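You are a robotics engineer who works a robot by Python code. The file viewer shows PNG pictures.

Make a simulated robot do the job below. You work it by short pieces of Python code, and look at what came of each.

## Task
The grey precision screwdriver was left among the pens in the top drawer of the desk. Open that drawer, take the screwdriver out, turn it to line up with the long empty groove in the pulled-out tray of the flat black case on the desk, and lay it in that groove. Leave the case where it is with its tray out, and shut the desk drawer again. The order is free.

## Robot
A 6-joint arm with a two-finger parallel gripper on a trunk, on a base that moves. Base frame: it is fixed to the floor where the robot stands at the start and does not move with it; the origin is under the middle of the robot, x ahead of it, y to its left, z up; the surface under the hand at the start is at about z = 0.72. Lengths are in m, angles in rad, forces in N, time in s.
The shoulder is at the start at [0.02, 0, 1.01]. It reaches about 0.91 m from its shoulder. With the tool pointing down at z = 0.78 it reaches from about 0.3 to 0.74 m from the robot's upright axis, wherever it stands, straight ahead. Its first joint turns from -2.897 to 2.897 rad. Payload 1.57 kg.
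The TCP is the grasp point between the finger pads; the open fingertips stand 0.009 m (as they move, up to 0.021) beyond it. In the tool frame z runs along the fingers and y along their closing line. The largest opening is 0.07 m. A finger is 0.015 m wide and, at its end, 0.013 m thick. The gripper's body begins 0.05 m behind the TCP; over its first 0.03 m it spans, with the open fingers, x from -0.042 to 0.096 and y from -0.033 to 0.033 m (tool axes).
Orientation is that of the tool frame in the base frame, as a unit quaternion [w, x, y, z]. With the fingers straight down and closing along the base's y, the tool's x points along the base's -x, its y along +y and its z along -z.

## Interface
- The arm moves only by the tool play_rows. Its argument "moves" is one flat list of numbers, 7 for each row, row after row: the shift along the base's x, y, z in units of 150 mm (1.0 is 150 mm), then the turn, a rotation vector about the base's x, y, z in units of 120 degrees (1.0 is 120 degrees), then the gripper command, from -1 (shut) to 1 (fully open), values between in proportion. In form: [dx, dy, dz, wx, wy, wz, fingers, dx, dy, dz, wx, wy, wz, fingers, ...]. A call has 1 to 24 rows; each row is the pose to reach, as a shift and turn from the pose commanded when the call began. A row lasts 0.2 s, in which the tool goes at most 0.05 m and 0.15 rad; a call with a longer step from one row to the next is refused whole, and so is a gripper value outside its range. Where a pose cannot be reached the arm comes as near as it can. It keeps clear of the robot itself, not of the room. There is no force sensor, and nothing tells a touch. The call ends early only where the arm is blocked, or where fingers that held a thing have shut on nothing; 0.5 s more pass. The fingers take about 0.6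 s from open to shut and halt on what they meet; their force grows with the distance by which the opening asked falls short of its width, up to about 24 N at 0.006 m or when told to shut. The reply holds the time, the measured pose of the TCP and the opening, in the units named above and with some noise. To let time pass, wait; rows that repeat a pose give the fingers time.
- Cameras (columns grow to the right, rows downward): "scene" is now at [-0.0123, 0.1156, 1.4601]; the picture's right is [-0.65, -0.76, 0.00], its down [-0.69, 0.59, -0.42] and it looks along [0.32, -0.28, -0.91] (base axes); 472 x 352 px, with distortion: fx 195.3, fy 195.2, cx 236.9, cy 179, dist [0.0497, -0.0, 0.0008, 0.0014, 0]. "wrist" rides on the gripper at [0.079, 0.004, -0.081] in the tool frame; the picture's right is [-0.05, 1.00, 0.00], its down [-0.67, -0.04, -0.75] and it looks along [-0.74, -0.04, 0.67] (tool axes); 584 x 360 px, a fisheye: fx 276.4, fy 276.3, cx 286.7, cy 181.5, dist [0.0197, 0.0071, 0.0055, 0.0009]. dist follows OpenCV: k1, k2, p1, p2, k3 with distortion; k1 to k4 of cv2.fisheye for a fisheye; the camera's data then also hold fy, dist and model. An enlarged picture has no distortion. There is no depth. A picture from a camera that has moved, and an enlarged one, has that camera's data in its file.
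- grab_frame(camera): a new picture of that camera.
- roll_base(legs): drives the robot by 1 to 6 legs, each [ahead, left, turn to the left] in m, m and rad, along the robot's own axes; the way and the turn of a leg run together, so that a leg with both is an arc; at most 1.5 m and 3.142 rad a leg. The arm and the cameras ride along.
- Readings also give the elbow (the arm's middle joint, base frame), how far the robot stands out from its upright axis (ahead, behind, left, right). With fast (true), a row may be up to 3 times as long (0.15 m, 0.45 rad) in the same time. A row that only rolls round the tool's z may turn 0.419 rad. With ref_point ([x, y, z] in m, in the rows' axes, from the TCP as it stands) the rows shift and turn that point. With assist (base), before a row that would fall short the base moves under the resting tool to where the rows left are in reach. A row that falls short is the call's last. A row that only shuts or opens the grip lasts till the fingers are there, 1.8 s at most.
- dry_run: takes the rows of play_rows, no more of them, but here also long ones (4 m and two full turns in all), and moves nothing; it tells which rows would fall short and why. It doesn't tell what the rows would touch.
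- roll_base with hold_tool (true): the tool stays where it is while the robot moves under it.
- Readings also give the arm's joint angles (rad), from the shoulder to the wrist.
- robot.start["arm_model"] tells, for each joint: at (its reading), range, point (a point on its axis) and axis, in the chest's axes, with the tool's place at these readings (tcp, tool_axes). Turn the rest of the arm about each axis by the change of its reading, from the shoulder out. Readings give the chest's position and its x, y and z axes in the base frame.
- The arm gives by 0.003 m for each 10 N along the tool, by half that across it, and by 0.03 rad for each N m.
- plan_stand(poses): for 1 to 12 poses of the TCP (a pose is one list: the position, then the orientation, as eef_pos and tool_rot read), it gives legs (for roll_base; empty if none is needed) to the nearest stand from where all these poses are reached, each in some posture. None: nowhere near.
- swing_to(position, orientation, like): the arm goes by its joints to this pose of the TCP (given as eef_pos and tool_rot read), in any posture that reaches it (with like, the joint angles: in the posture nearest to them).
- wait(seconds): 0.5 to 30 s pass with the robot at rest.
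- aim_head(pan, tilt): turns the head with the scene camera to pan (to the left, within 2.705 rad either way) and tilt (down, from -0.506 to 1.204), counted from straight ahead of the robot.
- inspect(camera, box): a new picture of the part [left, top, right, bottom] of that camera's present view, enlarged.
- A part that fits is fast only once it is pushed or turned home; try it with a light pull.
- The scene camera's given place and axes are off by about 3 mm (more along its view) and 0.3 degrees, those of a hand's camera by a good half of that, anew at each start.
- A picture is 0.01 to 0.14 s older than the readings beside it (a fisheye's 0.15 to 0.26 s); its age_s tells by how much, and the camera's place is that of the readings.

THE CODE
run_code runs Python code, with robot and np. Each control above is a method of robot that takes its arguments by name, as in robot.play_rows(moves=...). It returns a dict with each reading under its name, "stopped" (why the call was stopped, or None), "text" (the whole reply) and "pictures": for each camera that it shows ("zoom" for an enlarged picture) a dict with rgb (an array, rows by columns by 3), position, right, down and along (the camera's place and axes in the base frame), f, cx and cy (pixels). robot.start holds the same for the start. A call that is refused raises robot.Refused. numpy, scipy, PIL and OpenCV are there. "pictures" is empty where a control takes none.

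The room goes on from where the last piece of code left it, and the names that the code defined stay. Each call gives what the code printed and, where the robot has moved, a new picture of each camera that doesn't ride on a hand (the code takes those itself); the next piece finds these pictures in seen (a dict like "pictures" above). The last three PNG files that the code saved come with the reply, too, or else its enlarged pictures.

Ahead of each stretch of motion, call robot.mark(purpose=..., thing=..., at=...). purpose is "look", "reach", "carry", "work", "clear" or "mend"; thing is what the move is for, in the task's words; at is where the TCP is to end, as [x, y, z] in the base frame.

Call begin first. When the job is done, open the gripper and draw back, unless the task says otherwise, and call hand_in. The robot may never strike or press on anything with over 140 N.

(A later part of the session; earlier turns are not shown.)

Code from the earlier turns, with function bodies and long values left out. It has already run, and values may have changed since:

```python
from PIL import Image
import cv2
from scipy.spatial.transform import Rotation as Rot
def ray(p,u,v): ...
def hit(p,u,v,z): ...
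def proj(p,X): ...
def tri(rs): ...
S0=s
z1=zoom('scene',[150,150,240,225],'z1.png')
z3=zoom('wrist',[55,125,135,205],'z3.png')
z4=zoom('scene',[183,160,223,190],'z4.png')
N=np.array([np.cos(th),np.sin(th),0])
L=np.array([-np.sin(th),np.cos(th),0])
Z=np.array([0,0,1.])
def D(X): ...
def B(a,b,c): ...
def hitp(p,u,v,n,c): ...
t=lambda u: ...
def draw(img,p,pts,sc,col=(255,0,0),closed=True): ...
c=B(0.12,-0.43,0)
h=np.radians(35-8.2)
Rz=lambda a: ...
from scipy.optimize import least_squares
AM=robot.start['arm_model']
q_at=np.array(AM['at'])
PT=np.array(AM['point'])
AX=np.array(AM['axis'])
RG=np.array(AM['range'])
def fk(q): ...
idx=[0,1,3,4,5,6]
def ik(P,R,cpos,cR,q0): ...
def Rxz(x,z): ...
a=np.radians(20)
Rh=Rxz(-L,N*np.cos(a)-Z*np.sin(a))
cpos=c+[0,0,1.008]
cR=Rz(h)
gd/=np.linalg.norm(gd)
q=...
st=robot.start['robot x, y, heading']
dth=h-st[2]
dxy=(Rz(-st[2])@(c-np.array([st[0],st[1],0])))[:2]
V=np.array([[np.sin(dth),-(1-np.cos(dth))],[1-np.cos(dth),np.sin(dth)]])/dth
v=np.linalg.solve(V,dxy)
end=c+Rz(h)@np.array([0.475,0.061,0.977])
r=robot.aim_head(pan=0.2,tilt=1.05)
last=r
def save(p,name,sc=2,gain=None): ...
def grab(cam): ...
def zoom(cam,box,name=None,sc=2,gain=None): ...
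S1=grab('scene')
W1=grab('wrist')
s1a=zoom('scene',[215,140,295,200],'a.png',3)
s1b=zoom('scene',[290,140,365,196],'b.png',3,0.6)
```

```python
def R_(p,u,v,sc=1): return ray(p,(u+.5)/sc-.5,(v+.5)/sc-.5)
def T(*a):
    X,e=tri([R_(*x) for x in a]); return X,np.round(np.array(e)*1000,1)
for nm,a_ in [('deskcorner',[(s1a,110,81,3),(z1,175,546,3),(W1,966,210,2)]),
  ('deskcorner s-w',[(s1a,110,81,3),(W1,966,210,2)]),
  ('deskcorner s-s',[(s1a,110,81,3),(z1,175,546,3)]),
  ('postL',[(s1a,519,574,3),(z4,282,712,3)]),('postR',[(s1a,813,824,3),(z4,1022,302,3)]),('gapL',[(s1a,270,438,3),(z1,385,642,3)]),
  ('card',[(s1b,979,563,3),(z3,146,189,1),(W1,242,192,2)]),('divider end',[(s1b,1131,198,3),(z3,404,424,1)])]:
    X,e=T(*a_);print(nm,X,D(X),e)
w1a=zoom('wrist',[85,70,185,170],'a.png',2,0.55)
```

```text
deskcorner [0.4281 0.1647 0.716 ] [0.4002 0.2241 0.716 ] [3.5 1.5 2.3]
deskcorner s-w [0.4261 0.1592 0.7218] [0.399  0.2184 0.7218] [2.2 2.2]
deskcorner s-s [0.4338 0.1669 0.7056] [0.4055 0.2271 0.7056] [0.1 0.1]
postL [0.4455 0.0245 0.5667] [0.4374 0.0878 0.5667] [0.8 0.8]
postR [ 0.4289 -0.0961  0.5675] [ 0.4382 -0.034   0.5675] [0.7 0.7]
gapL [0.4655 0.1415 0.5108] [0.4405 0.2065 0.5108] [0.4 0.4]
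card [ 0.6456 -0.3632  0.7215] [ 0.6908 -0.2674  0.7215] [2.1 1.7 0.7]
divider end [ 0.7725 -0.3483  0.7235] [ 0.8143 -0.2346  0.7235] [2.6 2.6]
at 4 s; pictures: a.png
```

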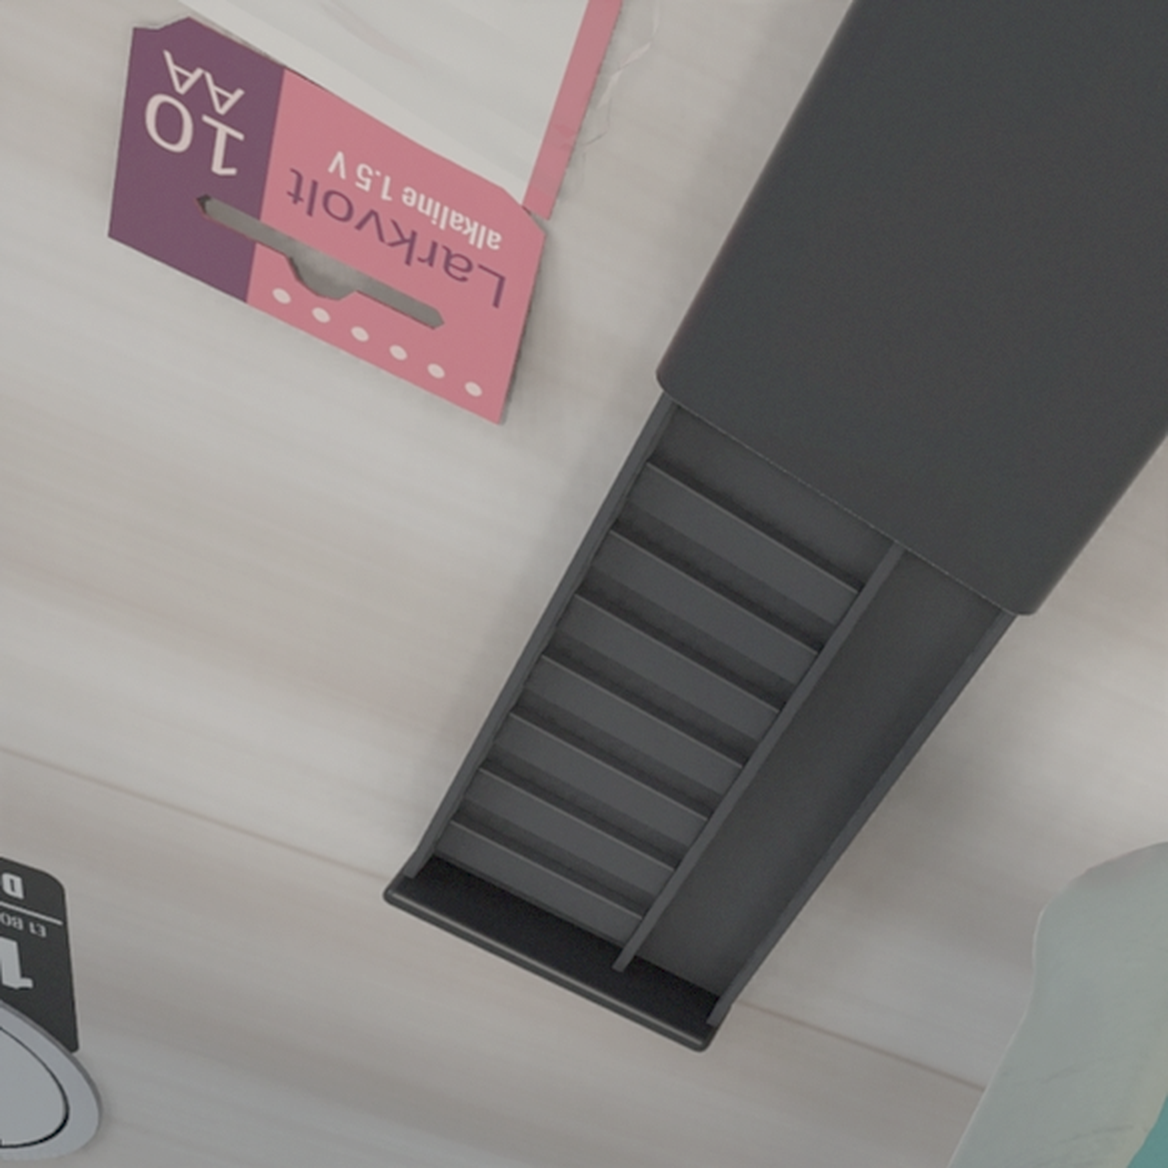

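```python
from scipy.interpolate import CubicSpline, PchipInterpolator
from scipy.spatial.transform import Slerp, RotationSpline
def quatR(q): return Rot.from_quat([q[1],q[2],q[3],q[0]]).as_matrix()
cmdP=np.array(last['eef_pos']);cmdR=quatR(last['tool_rot']);cmdG=1.0
def G(w): return float(np.clip(w/0.035-1,-1,1))
def plan(wps,vmax=0.04,wmax=0.13,ease=True,nmin=1):
    Ps=[cmdP]+[np.array(w[0],float) for w in wps];Rs=[cmdR]+[w[1] for w in wps];Gs=[cmdG]+[w[2] for w in wps]
    ds=[max(np.linalg.norm(Ps[i+1]-Ps[i])/vmax,Rot.from_matrix(Rs[i+1]@Rs[i].T).magnitude()/wmax,1e-3) for i in range(len(wps))]
    ts=np.r_[0,np.cumsum(ds)]
    fp=PchipInterpolator(ts,np.array([D(p_) for p_ in Ps]));fr=RotationSpline(ts,Rot.from_matrix(Rs)) if len(wps)>1 else Slerp(ts,Rot.from_matrix(Rs))
    n=max(nmin,int(np.ceil(ts[-1])))
    while True:
        w=np.ones(n)
        if ease and n>=4: w[0]=w[-1]=.4; w[1]=w[-2]=.8
        tt=np.clip(np.cumsum(w)/w.sum()*ts[-1],0,ts[-1])
        P=np.array([B(*x) for x in fp(tt)]);R=fr(tt).as_matrix();g=np.interp(tt,ts,Gs)
        PP=np.vstack([cmdP,P]);RR=np.concatenate([[cmdR],R])
        if np.linalg.norm(np.diff(PP,axis=0),axis=1).max()<=min(.049,vmax*1.2) and max(Rot.from_matrix(RR[i+1]@RR[i].T).magnitude() for i in range(n))<=min(.148,wmax*1.2): break
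        n+=1
    return list(zip(P,R,g))
def rows(path):
    m=[]
    for P,R,g in path:
        m+=list((P-cmdP)/.15)+list(Rot.from_matrix(R@cmdR.T).as_rotvec()/np.radians(120))+[float(np.clip(g,-1,1))]
    return [float(x) for x in m]
def play(path,**kw):
    global cmdP,cmdR,cmdG,last
    for i in range(0,len(path),24):
        ch=path[i:i+24]
        last=robot.play_rows(moves=rows(ch),**kw)
        if last['stopped']:
            print('STOPPED',last['text']);cmdP=np.array(last['eef_pos']);cmdR=quatR(last['tool_rot']);return False
        cmdP,cmdR,cmdG=ch[-1]
    print('t',last['time_s'],'desk pos',D(last['eef_pos']),'err mm',(D(np.array(last['eef_pos'])-cmdP)*1000).round(1),'rot err',Rot.from_matrix(quatR(last['tool_rot'])@cmdR.T).as_rotvec().round(3),'w',last['width'],'q',last['joint angles'])
    return True
zt=Rh[:,2]
bar=B(0.405,0.027,0.576)
pre=bar-0.085*zt
Rm=Slerp([0,1],Rot.from_matrix([cmdR,Rh]))(0.55).as_matrix()
path=plan([(B(.315,-.02,.81),Rm,G(.055)),(pre,Rh,G(.04))])
print(len(path)); print(robot.dry_run(moves=rows(path))['text'])
for P,R,g in path: print(D(P).round(3),D(R[:,2]).round(2),D(P+R@[.096,0,-.06]).round(3))
```

```text
13
every row is in reach
[ 0.458 -0.099  0.97 ] [ 0.04 -0.02 -1.  ] [ 0.378 -0.155  1.028]
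[ 0.427 -0.087  0.952] [ 0.12 -0.06 -0.99] [ 0.346 -0.145  1.006]
[ 0.392 -0.072  0.928] [ 0.22 -0.1  -0.97] [ 0.31  -0.133  0.978]
[ 0.361 -0.058  0.902] [ 0.32 -0.13 -0.94] [ 0.28  -0.123  0.947]
[ 0.337 -0.045  0.874] [ 0.42 -0.15 -0.89] [ 0.256 -0.113  0.914]
[ 0.321 -0.032  0.844] [ 0.52 -0.15 -0.84] [ 0.242 -0.105  0.879]
[ 0.315 -0.021  0.812] [ 0.61 -0.15 -0.78] [ 0.238 -0.097  0.844]
[ 0.315 -0.01   0.778] [ 0.7  -0.14 -0.7 ] [ 0.241 -0.091  0.807]
[ 0.316 -0.     0.741] [ 0.77 -0.12 -0.63] [ 0.245 -0.085  0.767]
[0.317 0.009 0.701] [ 0.84 -0.1  -0.54] [ 0.25  -0.079  0.725]
[0.32  0.018 0.659] [ 0.89 -0.06 -0.45] [ 0.257 -0.074  0.681]
[0.323 0.024 0.623] [ 0.93 -0.02 -0.38] [ 0.265 -0.071  0.644]
[0.325 0.027 0.605] [ 0.94  0.   -0.34] [ 0.269 -0.069  0.626]
at 4 s; pictures: scene
```

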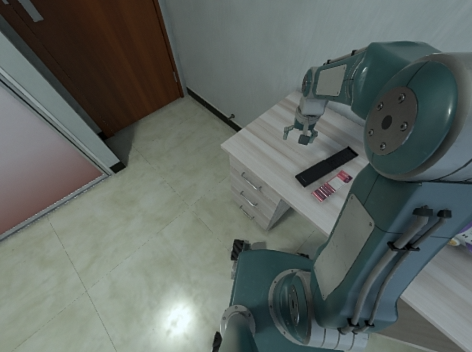

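```python
robot.mark(purpose="reach",thing="top drawer handle",at=bar.tolist())
play(path)
W2=grab('wrist');save(W2,'w.png')
S2=grab('scene')
s2a=zoom('scene',[195,140,295,215],'a.png',3)
```

```text
t 8.0 desk pos [0.3224 0.0267 0.6036] err mm [-2.7 -0.3 -1.5] rot err [ 0.     0.002 -0.   ] w 0.0395 q [-0.934, 1.428, 0.0, 1.604, -1.564, 1.216, 1.456]
at 8 s; pictures: scene, w.png, a.png
```

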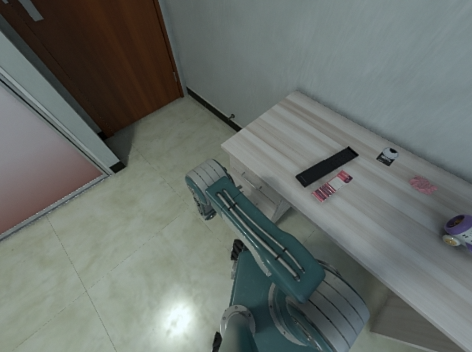

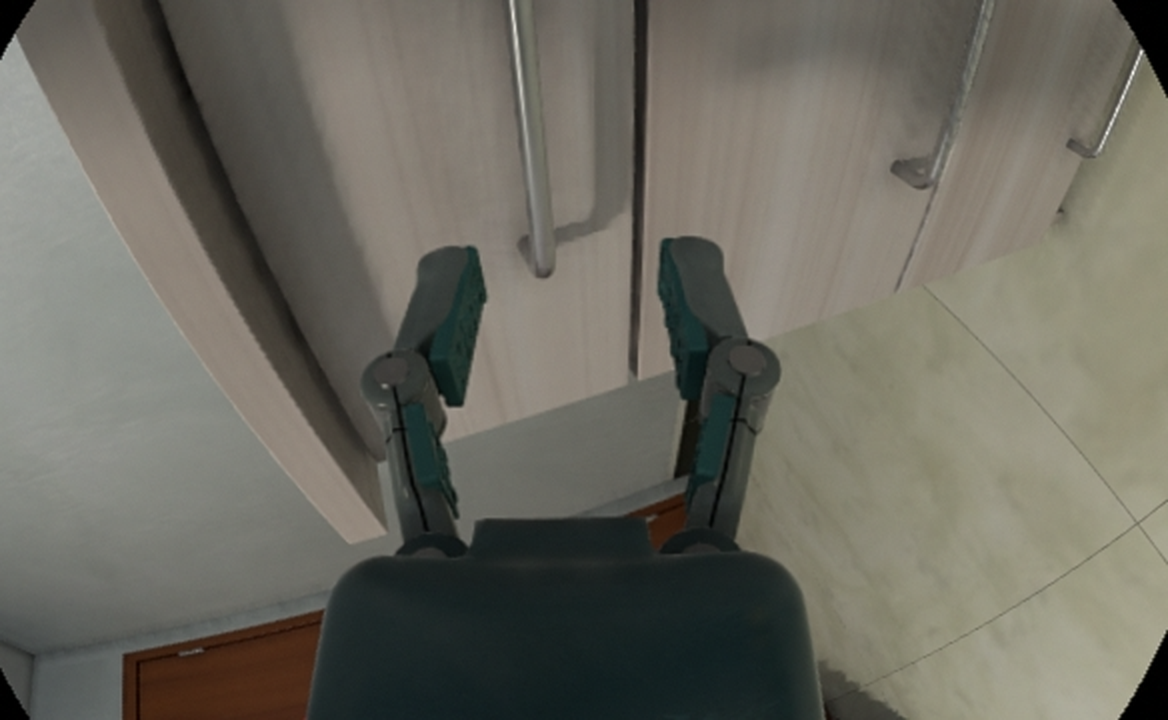

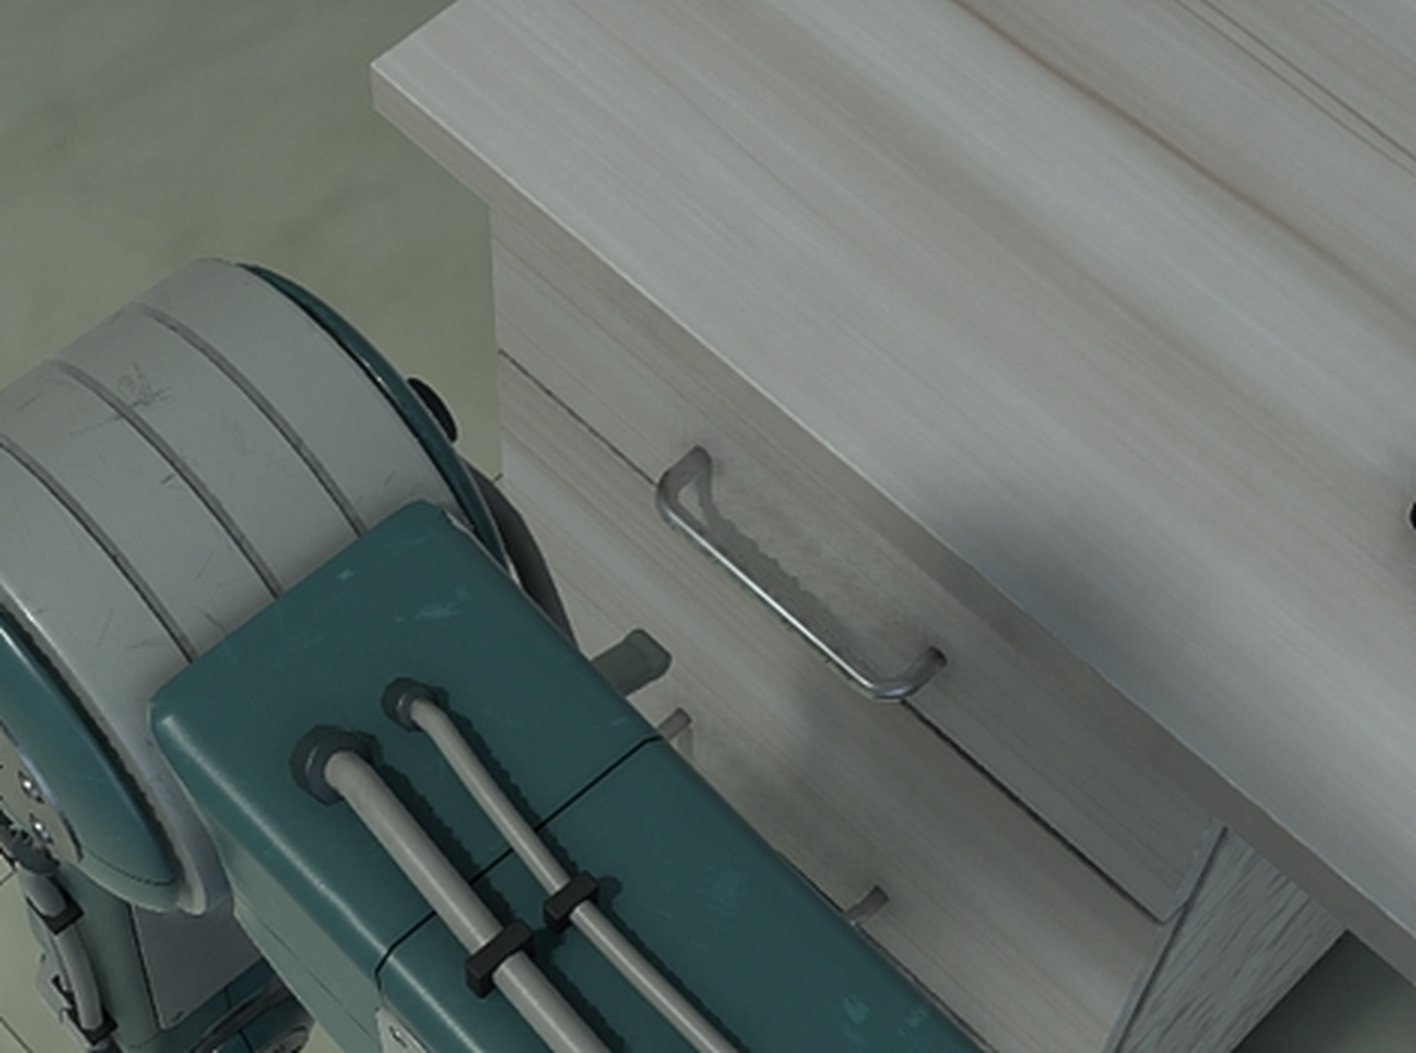

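```python
def plane(p,a,b,sc):
    o,d1=R_(p,*a,sc);_,d2=R_(p,*b,sc);n=np.cross(d1,d2);n/=np.linalg.norm(n);return n,n@o
def on(p,u,v,sc,pl):
    o,d=R_(p,u,v,sc);return o+d*(pl[1]-o@pl[0])/(d@pl[0])
pl=plane(W2,(520,10),(541,230),2)
for uv in [(690,538),(775,610),(850,673)]: print('bar',D(on(s2a,*uv,3,pl)))
for nm,a_ in [('corner',[(s2a,372,65,3),(W2,351,544,2)]),('corner ww',[(W1,966,210,2),(W2,351,544,2)]),('cornerlow',[(s2a,374,108,3),(W2,387,533,2)]),('postL',[(s2a,699,459,3),(W2,528,245,2)]),('gap',[(s2a,500,350,3),(W2,633,381,2)])]:
    X,e=T(*a_);print(nm,D(X),e)
for uv in [(372,65),(1416,915)]: print('edge',D(on(s2a,*uv,3,(Z,0.72))))
print('front top',D(on(W2,232,175,2,(N,0.43))),'front right',D(on(s2a,1160,922,3,(N,0.43))))
s2b=zoom('scene',[320,142,362,174],'b.png',3,0.55)
print(S1['position'],S2['position'],s2a['position'],S1['along'],S2['along'])
```

```text
bar [0.3998 0.0569 0.589 ]
bar [0.401  0.0143 0.5883]
bar [ 0.4023 -0.0221  0.5877]
corner [0.4    0.2183 0.7178] [1.3 1.3]
corner ww [0.4016 0.2219 0.7198] [1.9 1.9]
cornerlow [0.3993 0.2178 0.6955] [1.9 1.9]
postL [0.427  0.0788 0.5882] [0.4 0.4]
gap [0.43   0.1923 0.537 ] [1.4 1.4]
edge [0.3978 0.2174 0.72  ]
edge [ 0.4062 -0.2299  0.72  ]
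front top [0.43  0.016 0.686] front right [ 0.43   -0.1549  0.5405]
[-0.017  -0.2848  1.4656] [-0.0182 -0.2827  1.4653] [-0.0182 -0.2827  1.4653] [ 0.3927  0.3046 -0.8678] [ 0.3934  0.3034 -0.8679]
at 8 s; pictures: b.png
```

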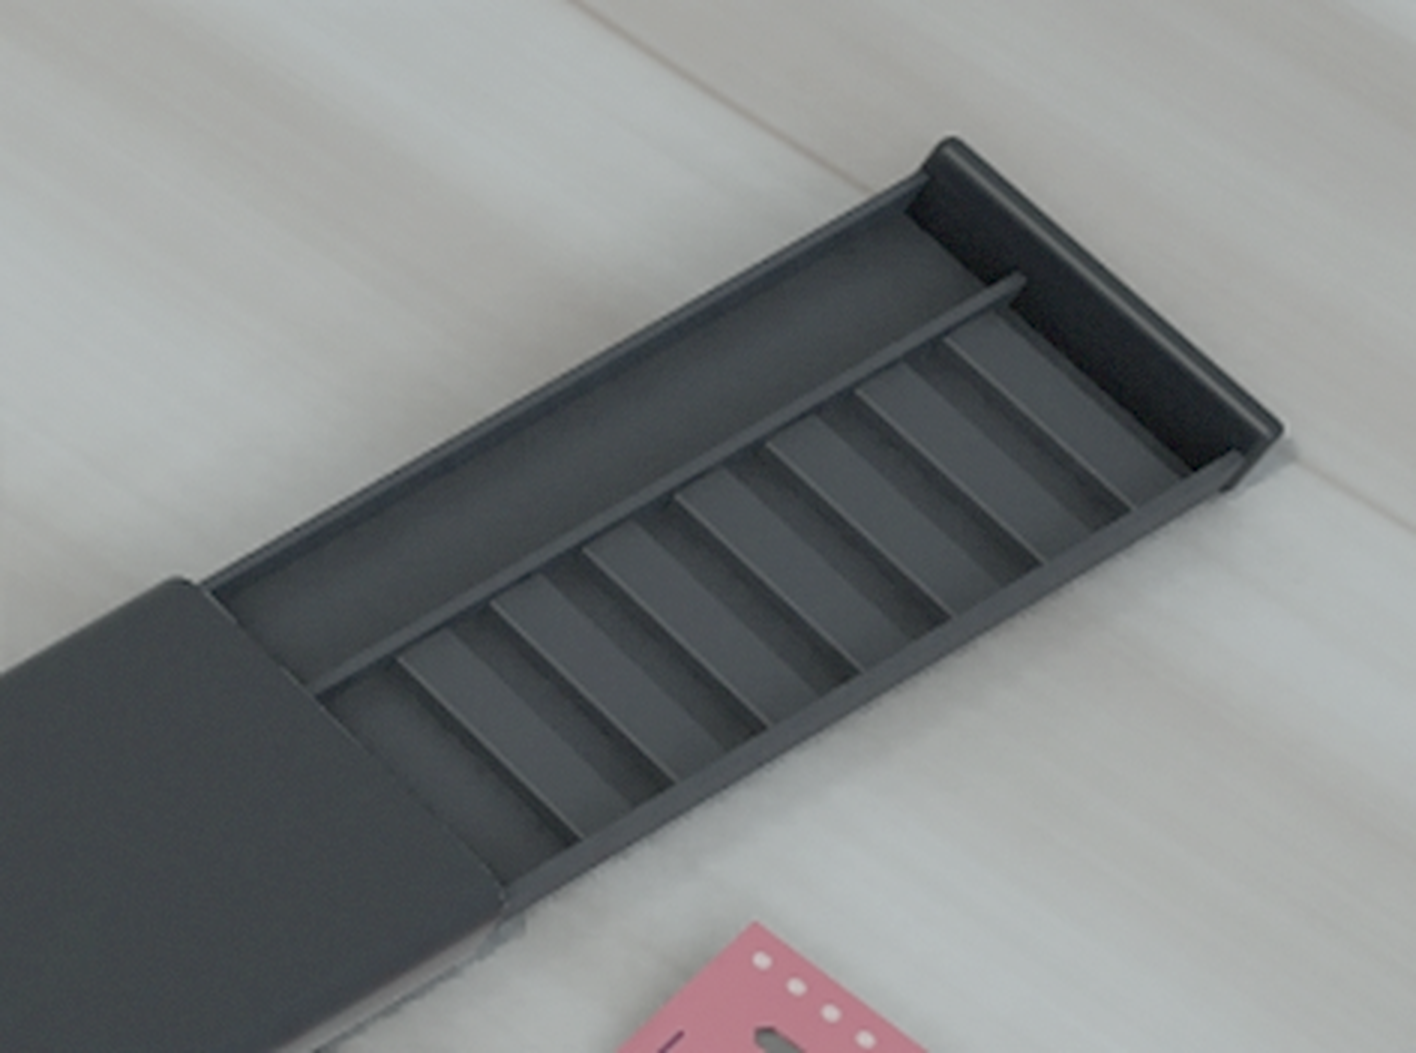

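```python
P_=[on(W1,u,v,2,(Z,0.72)) for u,v in [(966,210),(750,0),(590,511)]]
print([D(x) for x in P_])
d=P_[0]-P_[1];print('front',np.degrees(np.arctan2(d[1],d[0]))-90)
d=P_[2]-P_[0];print('left',np.degrees(np.arctan2(d[1],d[0])))
save(S2,'s.png',3)
print(last['text'])
```

```text
[array([0.4   , 0.2232, 0.72  ]), array([ 0.4006, -0.029 ,  0.72  ]), array([0.9672, 0.2231, 0.72  ])]
front -8.068457525329976
left -8.20721031394546
time_s: 8.0
eef_pos: [0.3229, -0.0196, 0.6036]
tool_rot: [0.375, -0.537, 0.62, -0.433]
width: 0.0395
joint angles: [-0.934, 1.428, 0.0, 1.604, -1.564, 1.216, 1.456]
elbow: [0.1337, -0.0728, 1.0252]
joints allow a turn about the tool's z of: [1.571, -4.363]
robot x, y, heading: [0.0504, -0.4358, 0.459]
stands out: [0.459, 0.375, 0.419, 0.332]
chest position: [0.0508, -0.4368, 1.0082]
chest axes: [[0.896, 0.444, -0.0011], [-0.444, 0.896, -0.0025], [-0.0001, 0.0028, 1.0]]
head pan, tilt: [0.201, 1.049]
at 8 s; pictures: s.png
```

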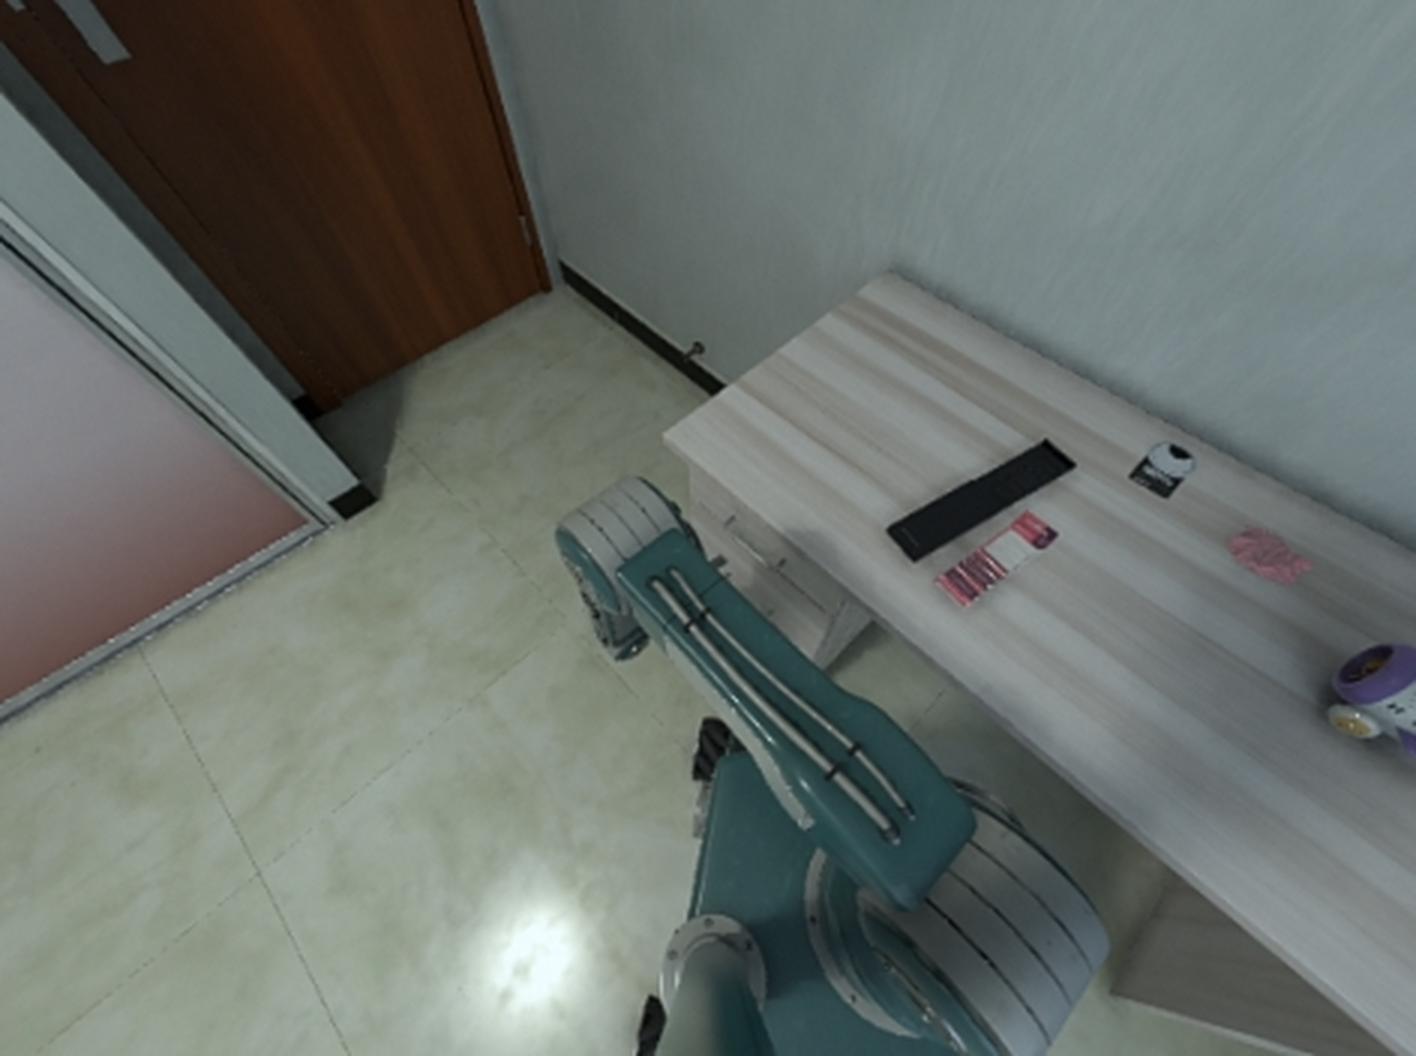

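```python
cmdP=np.array(last['eef_pos'])
bar=B(0.401,0.021,0.588)
gp=bar-0.005*zt
robot.mark(purpose="reach",thing="top drawer handle",at=gp.tolist())
path=plan([(gp-0.03*zt,Rh,G(.034)),(gp,Rh,G(.03))],vmax=0.025)
path+=[(gp,Rh,-1)]
play(path)
W3=grab('wrist');save(W3,'w.png')
s3a=zoom('scene',[220,160,280,205],'a.png',2)
```

```text
t 9.9 desk pos [0.3963 0.0198 0.5907] err mm [ 0.  -1.2  1. ] rot err [-0.002 -0.002 -0.003] w 0.0087 q [-0.773, 1.47, 0.0, 1.555, -1.721, 1.204, 1.449]
at 10 s; pictures: scene, w.png, a.png
```

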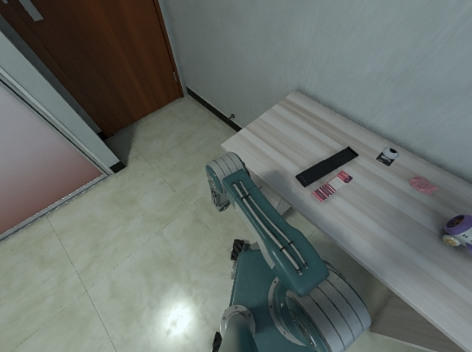

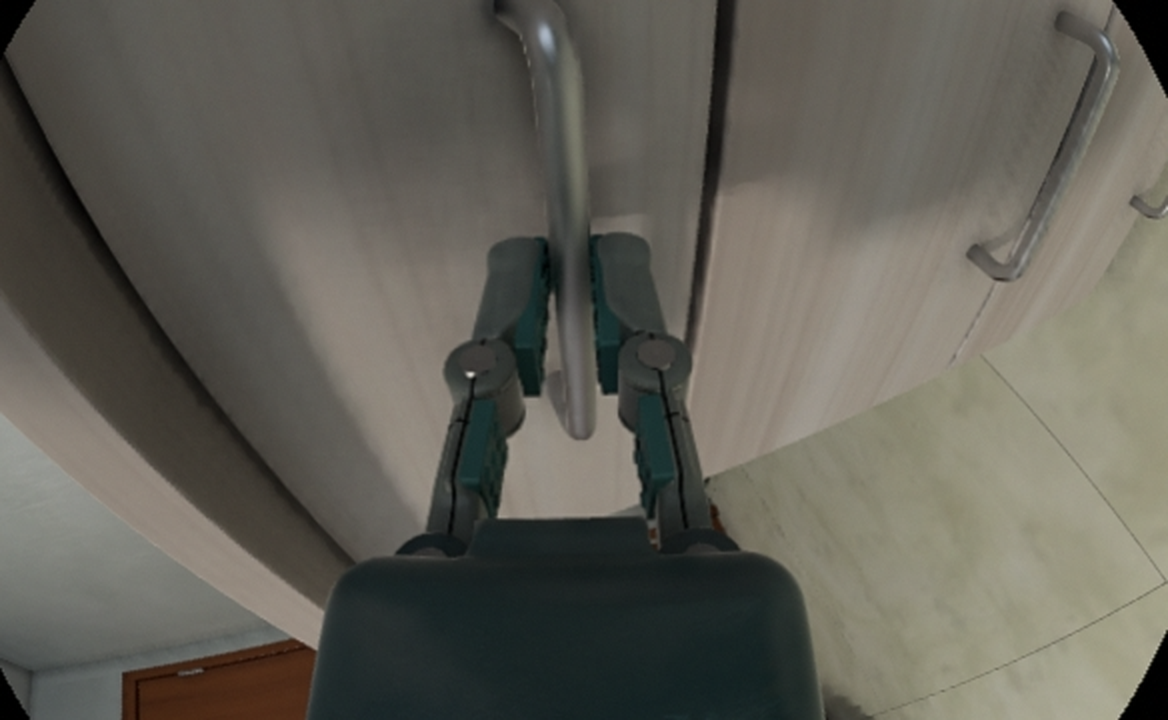

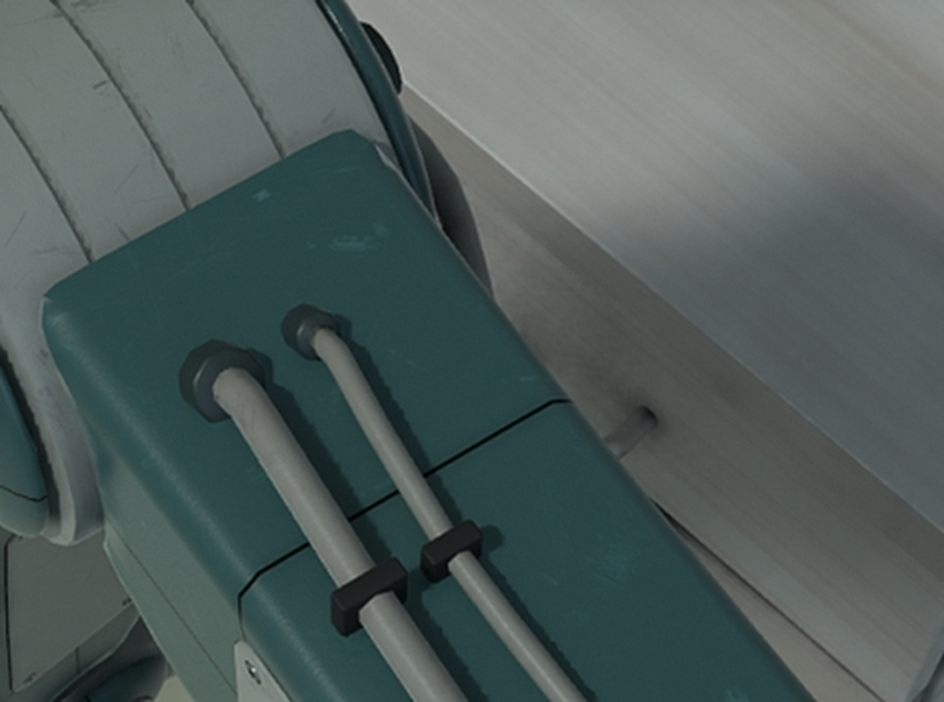

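```python
def line(P1,n,g=None,R=None):
    s_=(1-np.cos(np.pi*np.arange(1,n+1)/n))/2
    return [(cmdP+(P1-cmdP)*x,cmdR if R is None else R,cmdG if g is None else g) for x in s_]
closedP=np.array(last['eef_pos'])
P1=cmdP-0.26*N-0.001*L
robot.mark(purpose="work",thing="top drawer",at=P1.tolist())
play(line(P1,13))
W4=grab('wrist');save(W4,'w.png')
s4a=zoom('scene',[175,145,295,235],'a.png',3)
```

```text
t 12.8 desk pos [0.1394 0.0208 0.5906] err mm [3.1 0.8 0.9] rot err [-0.002  0.004  0.001] w 0.0087 q [-1.339, 1.48, 0.0, 1.484, -1.145, 1.286, 1.398]
at 13 s; pictures: scene, w.png, a.png
```

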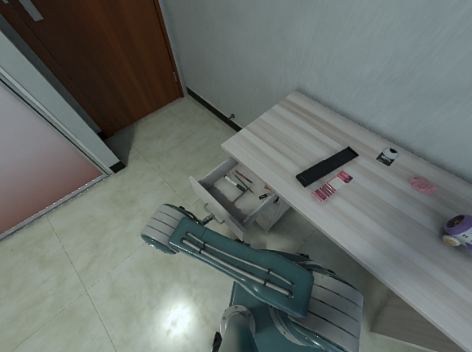

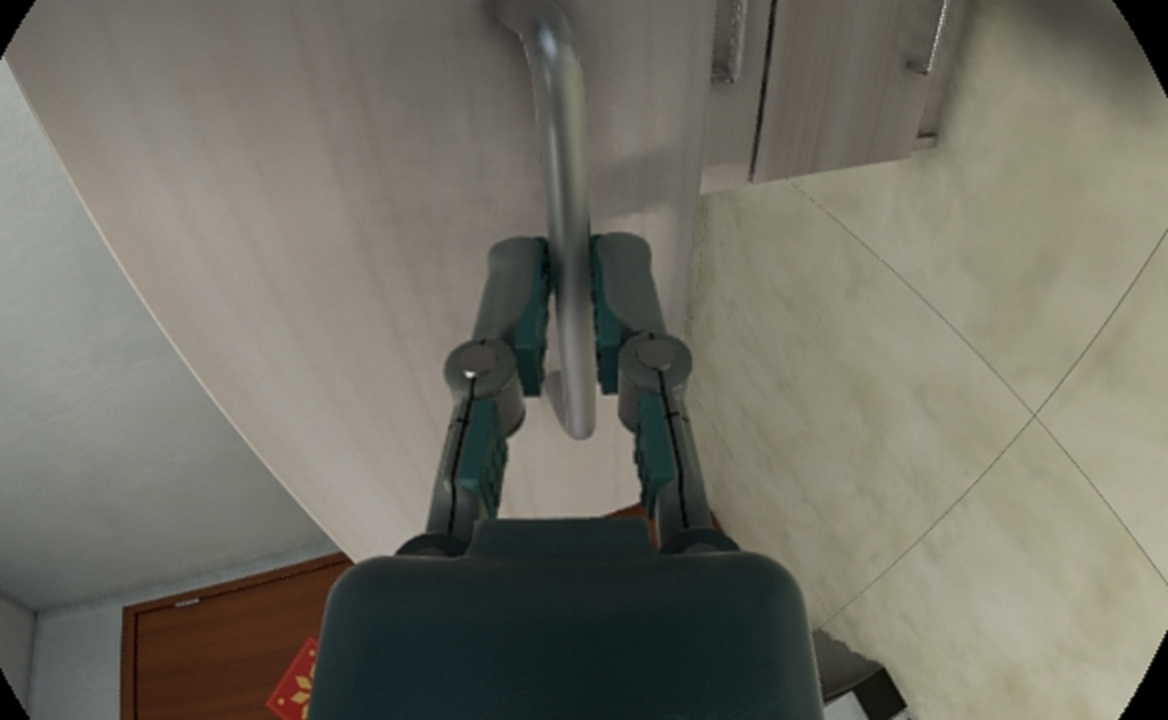

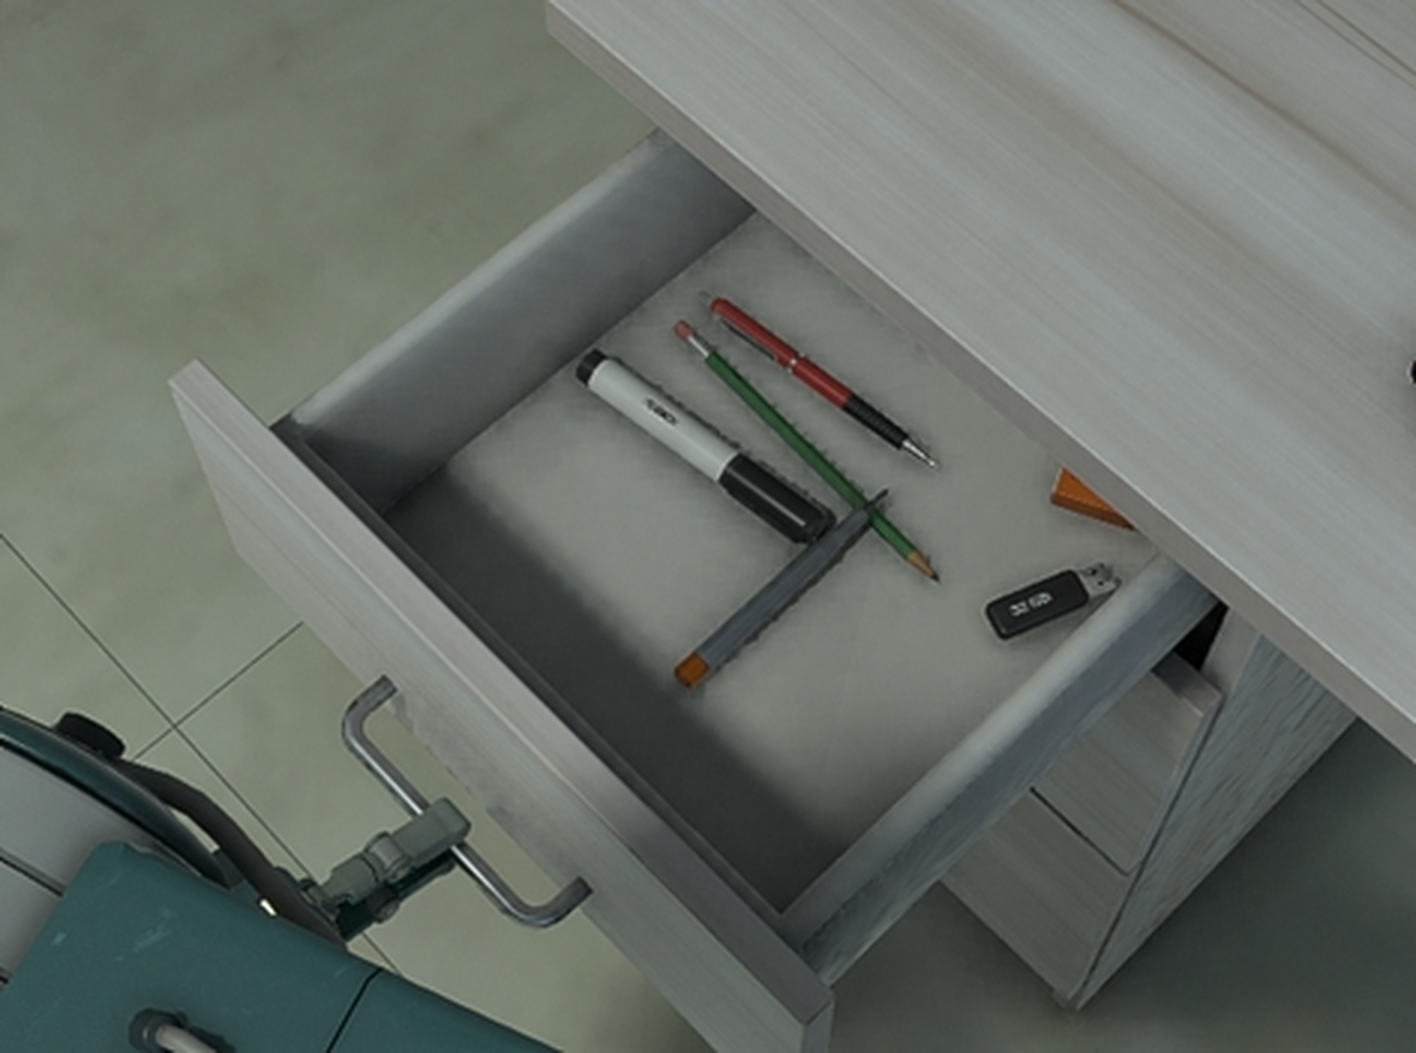

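```python
s4b=zoom('scene',[222,182,260,210],'b.png',3,0.75)
for zf in (0.56,0.57):
  for nm,uv in [('cap',(680,678)),('tip',(886,491)),('marker end',(820,530)),('marker',(585,362)),('pencil tip',(938,580)),('floor FL',(385,515)),('floor L',(755,212))]:
    print(zf,nm,D(on(s4a,*uv,3,(Z,zf))))
for nm,uv in [('front top inner L',(195,360)),('front top inner R',(832,992)),('front top outer L',(168,382)),('outer R',(806,1022))]: print(nm,D(on(s4a,*uv,3,(Z,0.686))))
for nm,uv in [('side top',(290,420)),('side top R',(815,940))]: print(nm,D(on(s4a,*uv,3,(N,0.20))))
print('bar',D(on(s4a,490,880,3,(Z,0.589))))
```

```text
0.56 cap [0.2723 0.0062 0.56  ]
0.56 tip [0.3999 0.0079 0.56  ]
0.56 marker end [0.365  0.0146 0.56  ]
0.56 marker [0.3481 0.1503 0.56  ]
0.56 pencil tip [ 0.3849 -0.0383  0.56  ]
0.56 floor FL [0.2315 0.1531 0.56  ]
0.56 floor L [0.4626 0.1559 0.56  ]
0.57 cap [0.2695 0.003  0.57  ]
0.57 tip [0.3958 0.0047 0.57  ]
0.57 marker end [0.3612 0.0113 0.57  ]
0.57 marker [0.3445 0.1455 0.57  ]
0.57 pencil tip [ 0.3809 -0.041   0.57  ]
0.57 floor FL [0.2292 0.1483 0.57  ]
0.57 floor L [0.4578 0.1511 0.57  ]
front top inner L [0.192  0.1976 0.686 ]
front top inner R [ 0.1956 -0.154   0.686 ]
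front top outer L [0.1782 0.1969 0.686 ]
outer R [ 0.182  -0.1551  0.686 ]
side top [0.2    0.1452 0.6949]
side top R [ 0.2    -0.1405  0.7036]
bar [ 0.1517 -0.0136  0.589 ]
at 13 s; pictures: b.png
```

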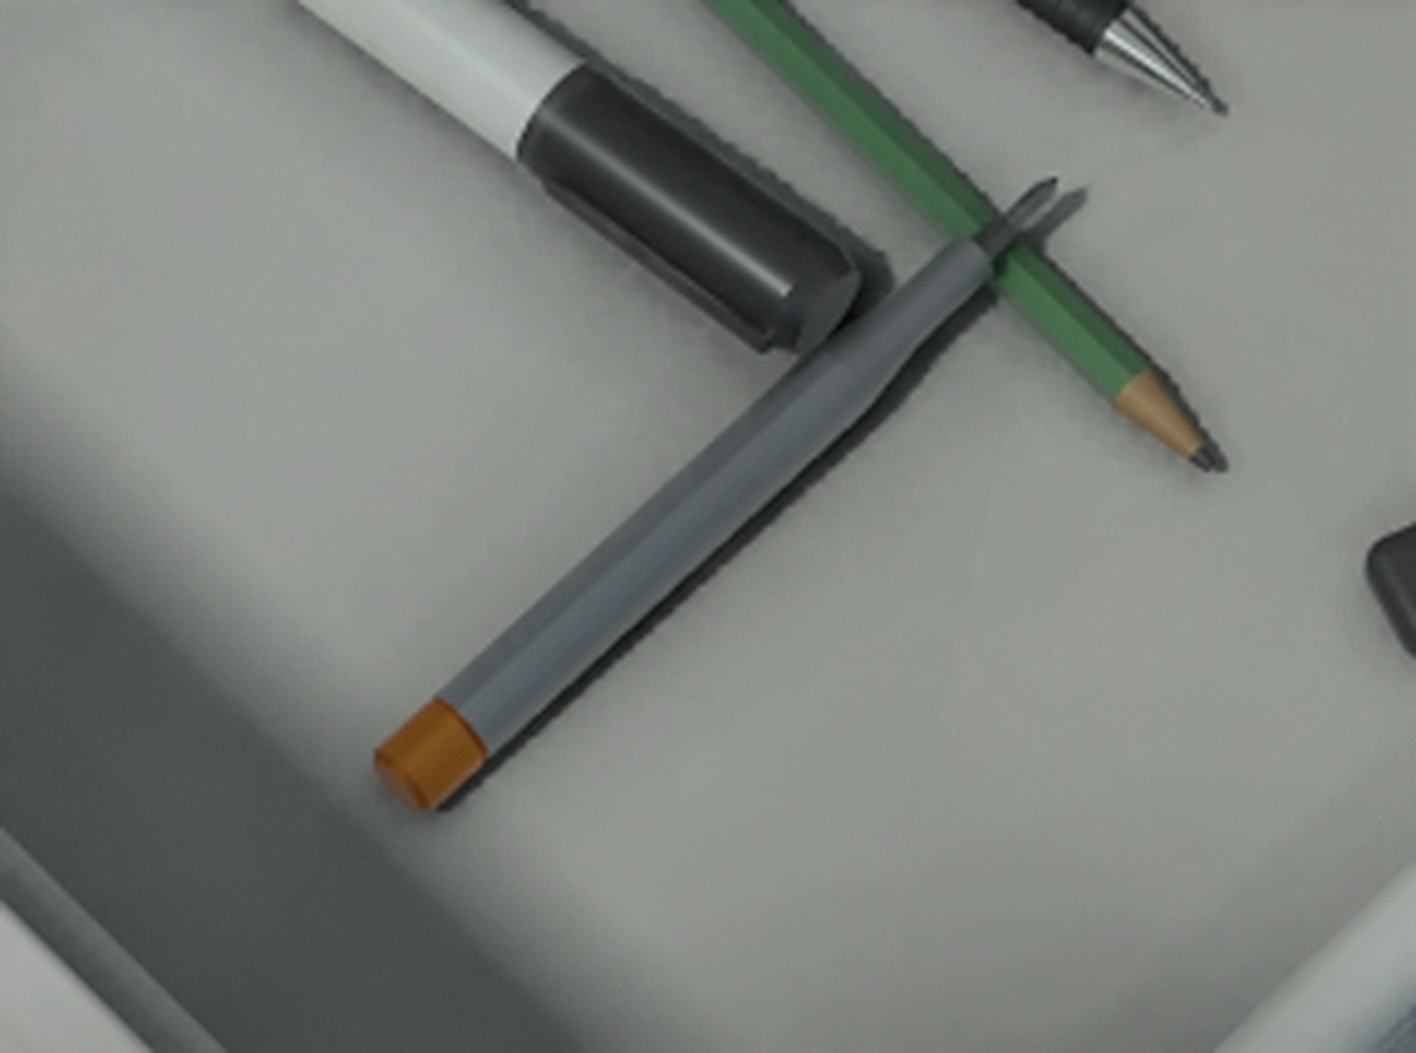

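```python
def ov(S,P,R,box,sc=8):
    img=cv2.resize(S['rgb'],None,fx=sc,fy=sc,interpolation=cv2.INTER_CUBIC)
    for hh,col in [(0.11,(255,0,0)),(0.145,(255,255,0))]:
        draw(img,S,[P+R@[.06*np.cos(t_),.06*np.sin(t_),-hh] for t_ in np.linspace(0,6.283,24)],sc,col)
    draw(img,S,[P+R@x for x in np.array([[.096,.033,-.08],[.096,-.033,-.08],[-.042,-.033,-.08],[-.042,.033,-.08]])],sc,(0,255,0))
    return img[box[1]*sc:box[3]*sc,box[0]*sc:box[2]*sc]
i1=ov(S1,np.array([0.4543,-0.1722,0.9776]),quatR([-0.001,-0.228,0.974,-0.001]),[270,55,360,155])
i0=ov(S0,np.array([0.4778,0.0595,0.9773]),quatR([-0.001,0,1,-0.001]),[80,45,170,145])
Image.fromarray(np.hstack([i0,i1])).save('o.png')
for nm,a_ in [('div end',[(s2b,1020,277,3),(w1a,620,967,2)]),('outer end',[(s2b,926,177,3),(w1a,714,1020,2)]),('right end',[(s2b,1238,452,3),(w1a,410,874,2)]),('card',[(s2b,756,922,3),(w1a,501,423,2)]),('dot',[(s2b,762,960,3),(w1a,474,389,2)]),('capL',[(s2b,950,142,3),(w1a,705,1046,2)])]:
    X,e=T(*a_);print(nm,D(X),e)
for nm,uv in [('div end',(620,967)),('div start',(900,547)),('outer end',(714,1020)),('outer start',(1010,612))]: print(nm,D(on(w1a,*uv,2,(Z,0.73))))
for nm,uv in [('sleeve edge',(950,576))]: print(nm,D(on(w1a,*uv,2,(Z,0.737))))
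```

```text
div end [ 0.8112 -0.2344  0.7264] [2.4 2.4]
outer end [ 0.8174 -0.2154  0.7266] [2.3 2.3]
right end [ 0.8022 -0.2722  0.7293] [2.2 2.2]
card [ 0.6939 -0.2677  0.7182] [1.9 1.9]
dot [ 0.6882 -0.2716  0.7194] [2. 2.]
capL [ 0.8195 -0.2148  0.7323] [2.4 2.4]
div end [ 0.8103 -0.2331  0.73  ]
div start [ 0.6757 -0.2028  0.73  ]
outer end [ 0.8165 -0.2141  0.73  ]
outer start [ 0.6791 -0.1834  0.73  ]
sleeve edge [ 0.6713 -0.1931  0.737 ]
at 13 s; pictures: o.png
```

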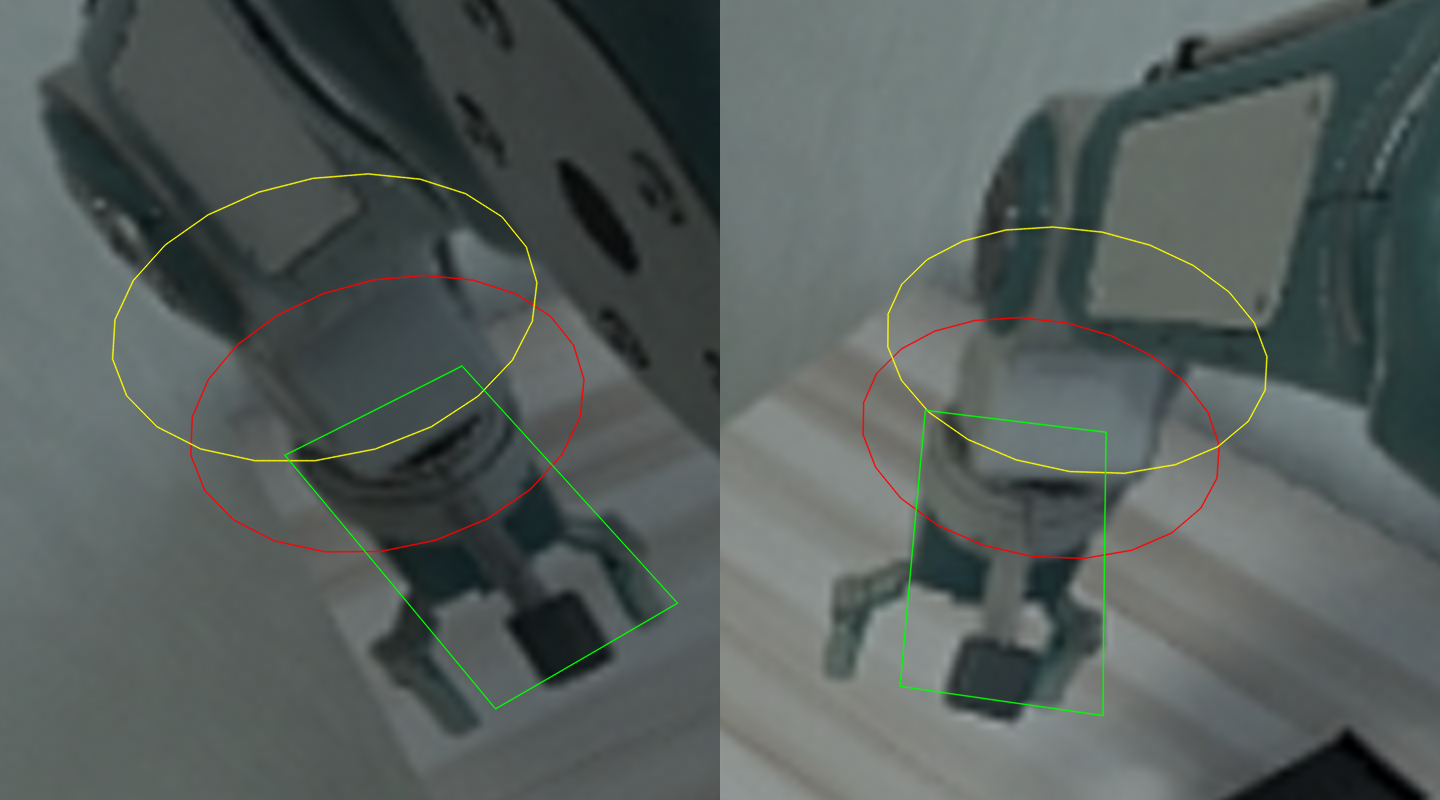

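```python
openP=np.array(last['eef_pos'])
Rd=Rxz(-N,-Z)
sl=Slerp([0,1],Rot.from_matrix([Rh,Rd]))
S_=lambda x:sl(x).as_matrix()
p0=cmdP.copy(); g0=cmdG
cmdG=G(.03)
path=[(p0,Rh,G(.03))]+plan([(p0-0.035*zt+0.002*Z,Rh,G(.03)),(B(.10,.02,.675),S_(.25),G(.03)),(B(.18,.014,.75),S_(.7),G(.03)),(B(.27,.006,.70),Rd,G(.03))])
cmdG=g0
print(len(path),robot.dry_run(moves=rows(path))['text'])
for P,R,g in path: print(D(P).round(3),'tips',D(P+R@[0,.028,.021]).round(3),D(P+R@[0,-.028,.021]).round(3),'cam',D(P+R@[.1,0,-.06]).round(3))
```

```text
21 every row is in reach
[0.136 0.02  0.59 ] tips [0.146 0.02  0.556] [0.166 0.02  0.609] cam [ 0.08 -0.08  0.61]
[0.12  0.02  0.595] tips [0.13  0.02  0.561] [0.149 0.02  0.614] cam [ 0.064 -0.08   0.615]
[0.103 0.02  0.606] tips [0.113 0.02  0.572] [0.132 0.02  0.625] cam [ 0.047 -0.08   0.626]
[0.102 0.02  0.622] tips [0.111 0.021 0.588] [0.131 0.018 0.64 ] cam [ 0.041 -0.078  0.641]
[0.101 0.02  0.64 ] tips [0.108 0.022 0.606] [0.131 0.015 0.656] cam [ 0.034 -0.074  0.657]
[0.1   0.02  0.657] tips [0.106 0.023 0.623] [0.131 0.011 0.671] cam [ 0.026 -0.069  0.673]
[0.1   0.02  0.673] tips [0.103 0.026 0.638] [0.131 0.007 0.683] cam [ 0.018 -0.062  0.688]
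[0.101 0.02  0.685] tips [0.103 0.028 0.651] [0.131 0.003 0.693] cam [ 0.013 -0.055  0.701]
[0.107 0.02  0.698] tips [0.107 0.029 0.665] [ 0.135 -0.     0.703] cam [ 0.013 -0.048  0.716]
[0.115 0.019 0.711] tips [0.114 0.03  0.678] [ 0.142 -0.003  0.714] cam [ 0.017 -0.042  0.731]
[0.126 0.018 0.724] tips [0.125 0.031 0.691] [ 0.151 -0.006  0.723] cam [ 0.025 -0.036  0.745]
[0.139 0.017 0.734] tips [0.137 0.032 0.703] [ 0.162 -0.009  0.731] cam [ 0.035 -0.031  0.758]
[0.152 0.016 0.743] tips [0.15  0.033 0.712] [ 0.174 -0.011  0.737] cam [ 0.047 -0.026  0.769]
[0.166 0.015 0.748] tips [0.164 0.034 0.718] [ 0.186 -0.013  0.74 ] cam [ 0.06  -0.021  0.778]
[0.18  0.014 0.75 ] tips [0.177 0.034 0.722] [ 0.197 -0.015  0.74 ] cam [ 0.072 -0.016  0.784]
[0.194 0.013 0.748] tips [0.191 0.035 0.721] [ 0.208 -0.017  0.735] cam [ 0.087 -0.011  0.786]
[0.21  0.011 0.742] tips [0.208 0.035 0.716] [ 0.221 -0.018  0.727] cam [ 0.103 -0.006  0.785]
[0.228 0.01  0.732] tips [0.226 0.035 0.708] [ 0.235 -0.02   0.715] cam [ 0.122 -0.001  0.78 ]
[0.246 0.008 0.719] tips [0.245 0.035 0.696] [ 0.25  -0.021  0.7  ] cam [0.143 0.002 0.772]
[0.262 0.007 0.707] tips [0.262 0.034 0.685] [ 0.263 -0.022  0.686] cam [0.161 0.005 0.765]
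[0.27  0.006 0.7  ] tips [0.27  0.034 0.679] [ 0.27  -0.022  0.679] cam [0.17  0.006 0.76 ]
at 13 s; pictures: scene
```

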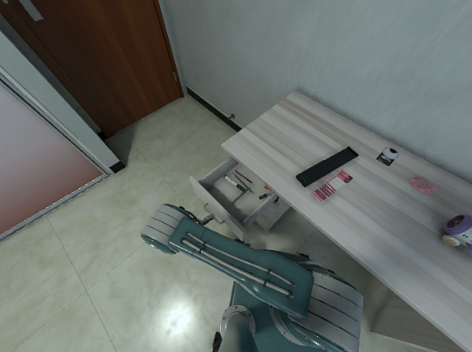

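```python
robot.mark(purpose="reach",thing="grey precision screwdriver",at=B(.316,.006,.582).tolist())
play(path)
W5=grab('wrist');save(W5,'w.png');L5=last
uv=proj(W5,[B(.265,.006,.563),B(.392,.008,.567)]);print(uv)
w5a=zoom('wrist',[225,5,365,145],'a.png',2,0.75)
s5a=zoom('scene',[175,145,295,235],'b.png',2)
```

```text
t 17.9 desk pos [0.271  0.0071 0.7051] err mm [1.  1.1 5.1] rot err [ 0.002 -0.    -0.003] w 0.0297 q [-0.642, 0.834, 0.0, 1.984, 0.002, 0.318, 1.244]
[[283.6707  35.1701]
 [292.7819 153.2728]]
at 18 s; pictures: scene, w.png, a.png, b.png
```

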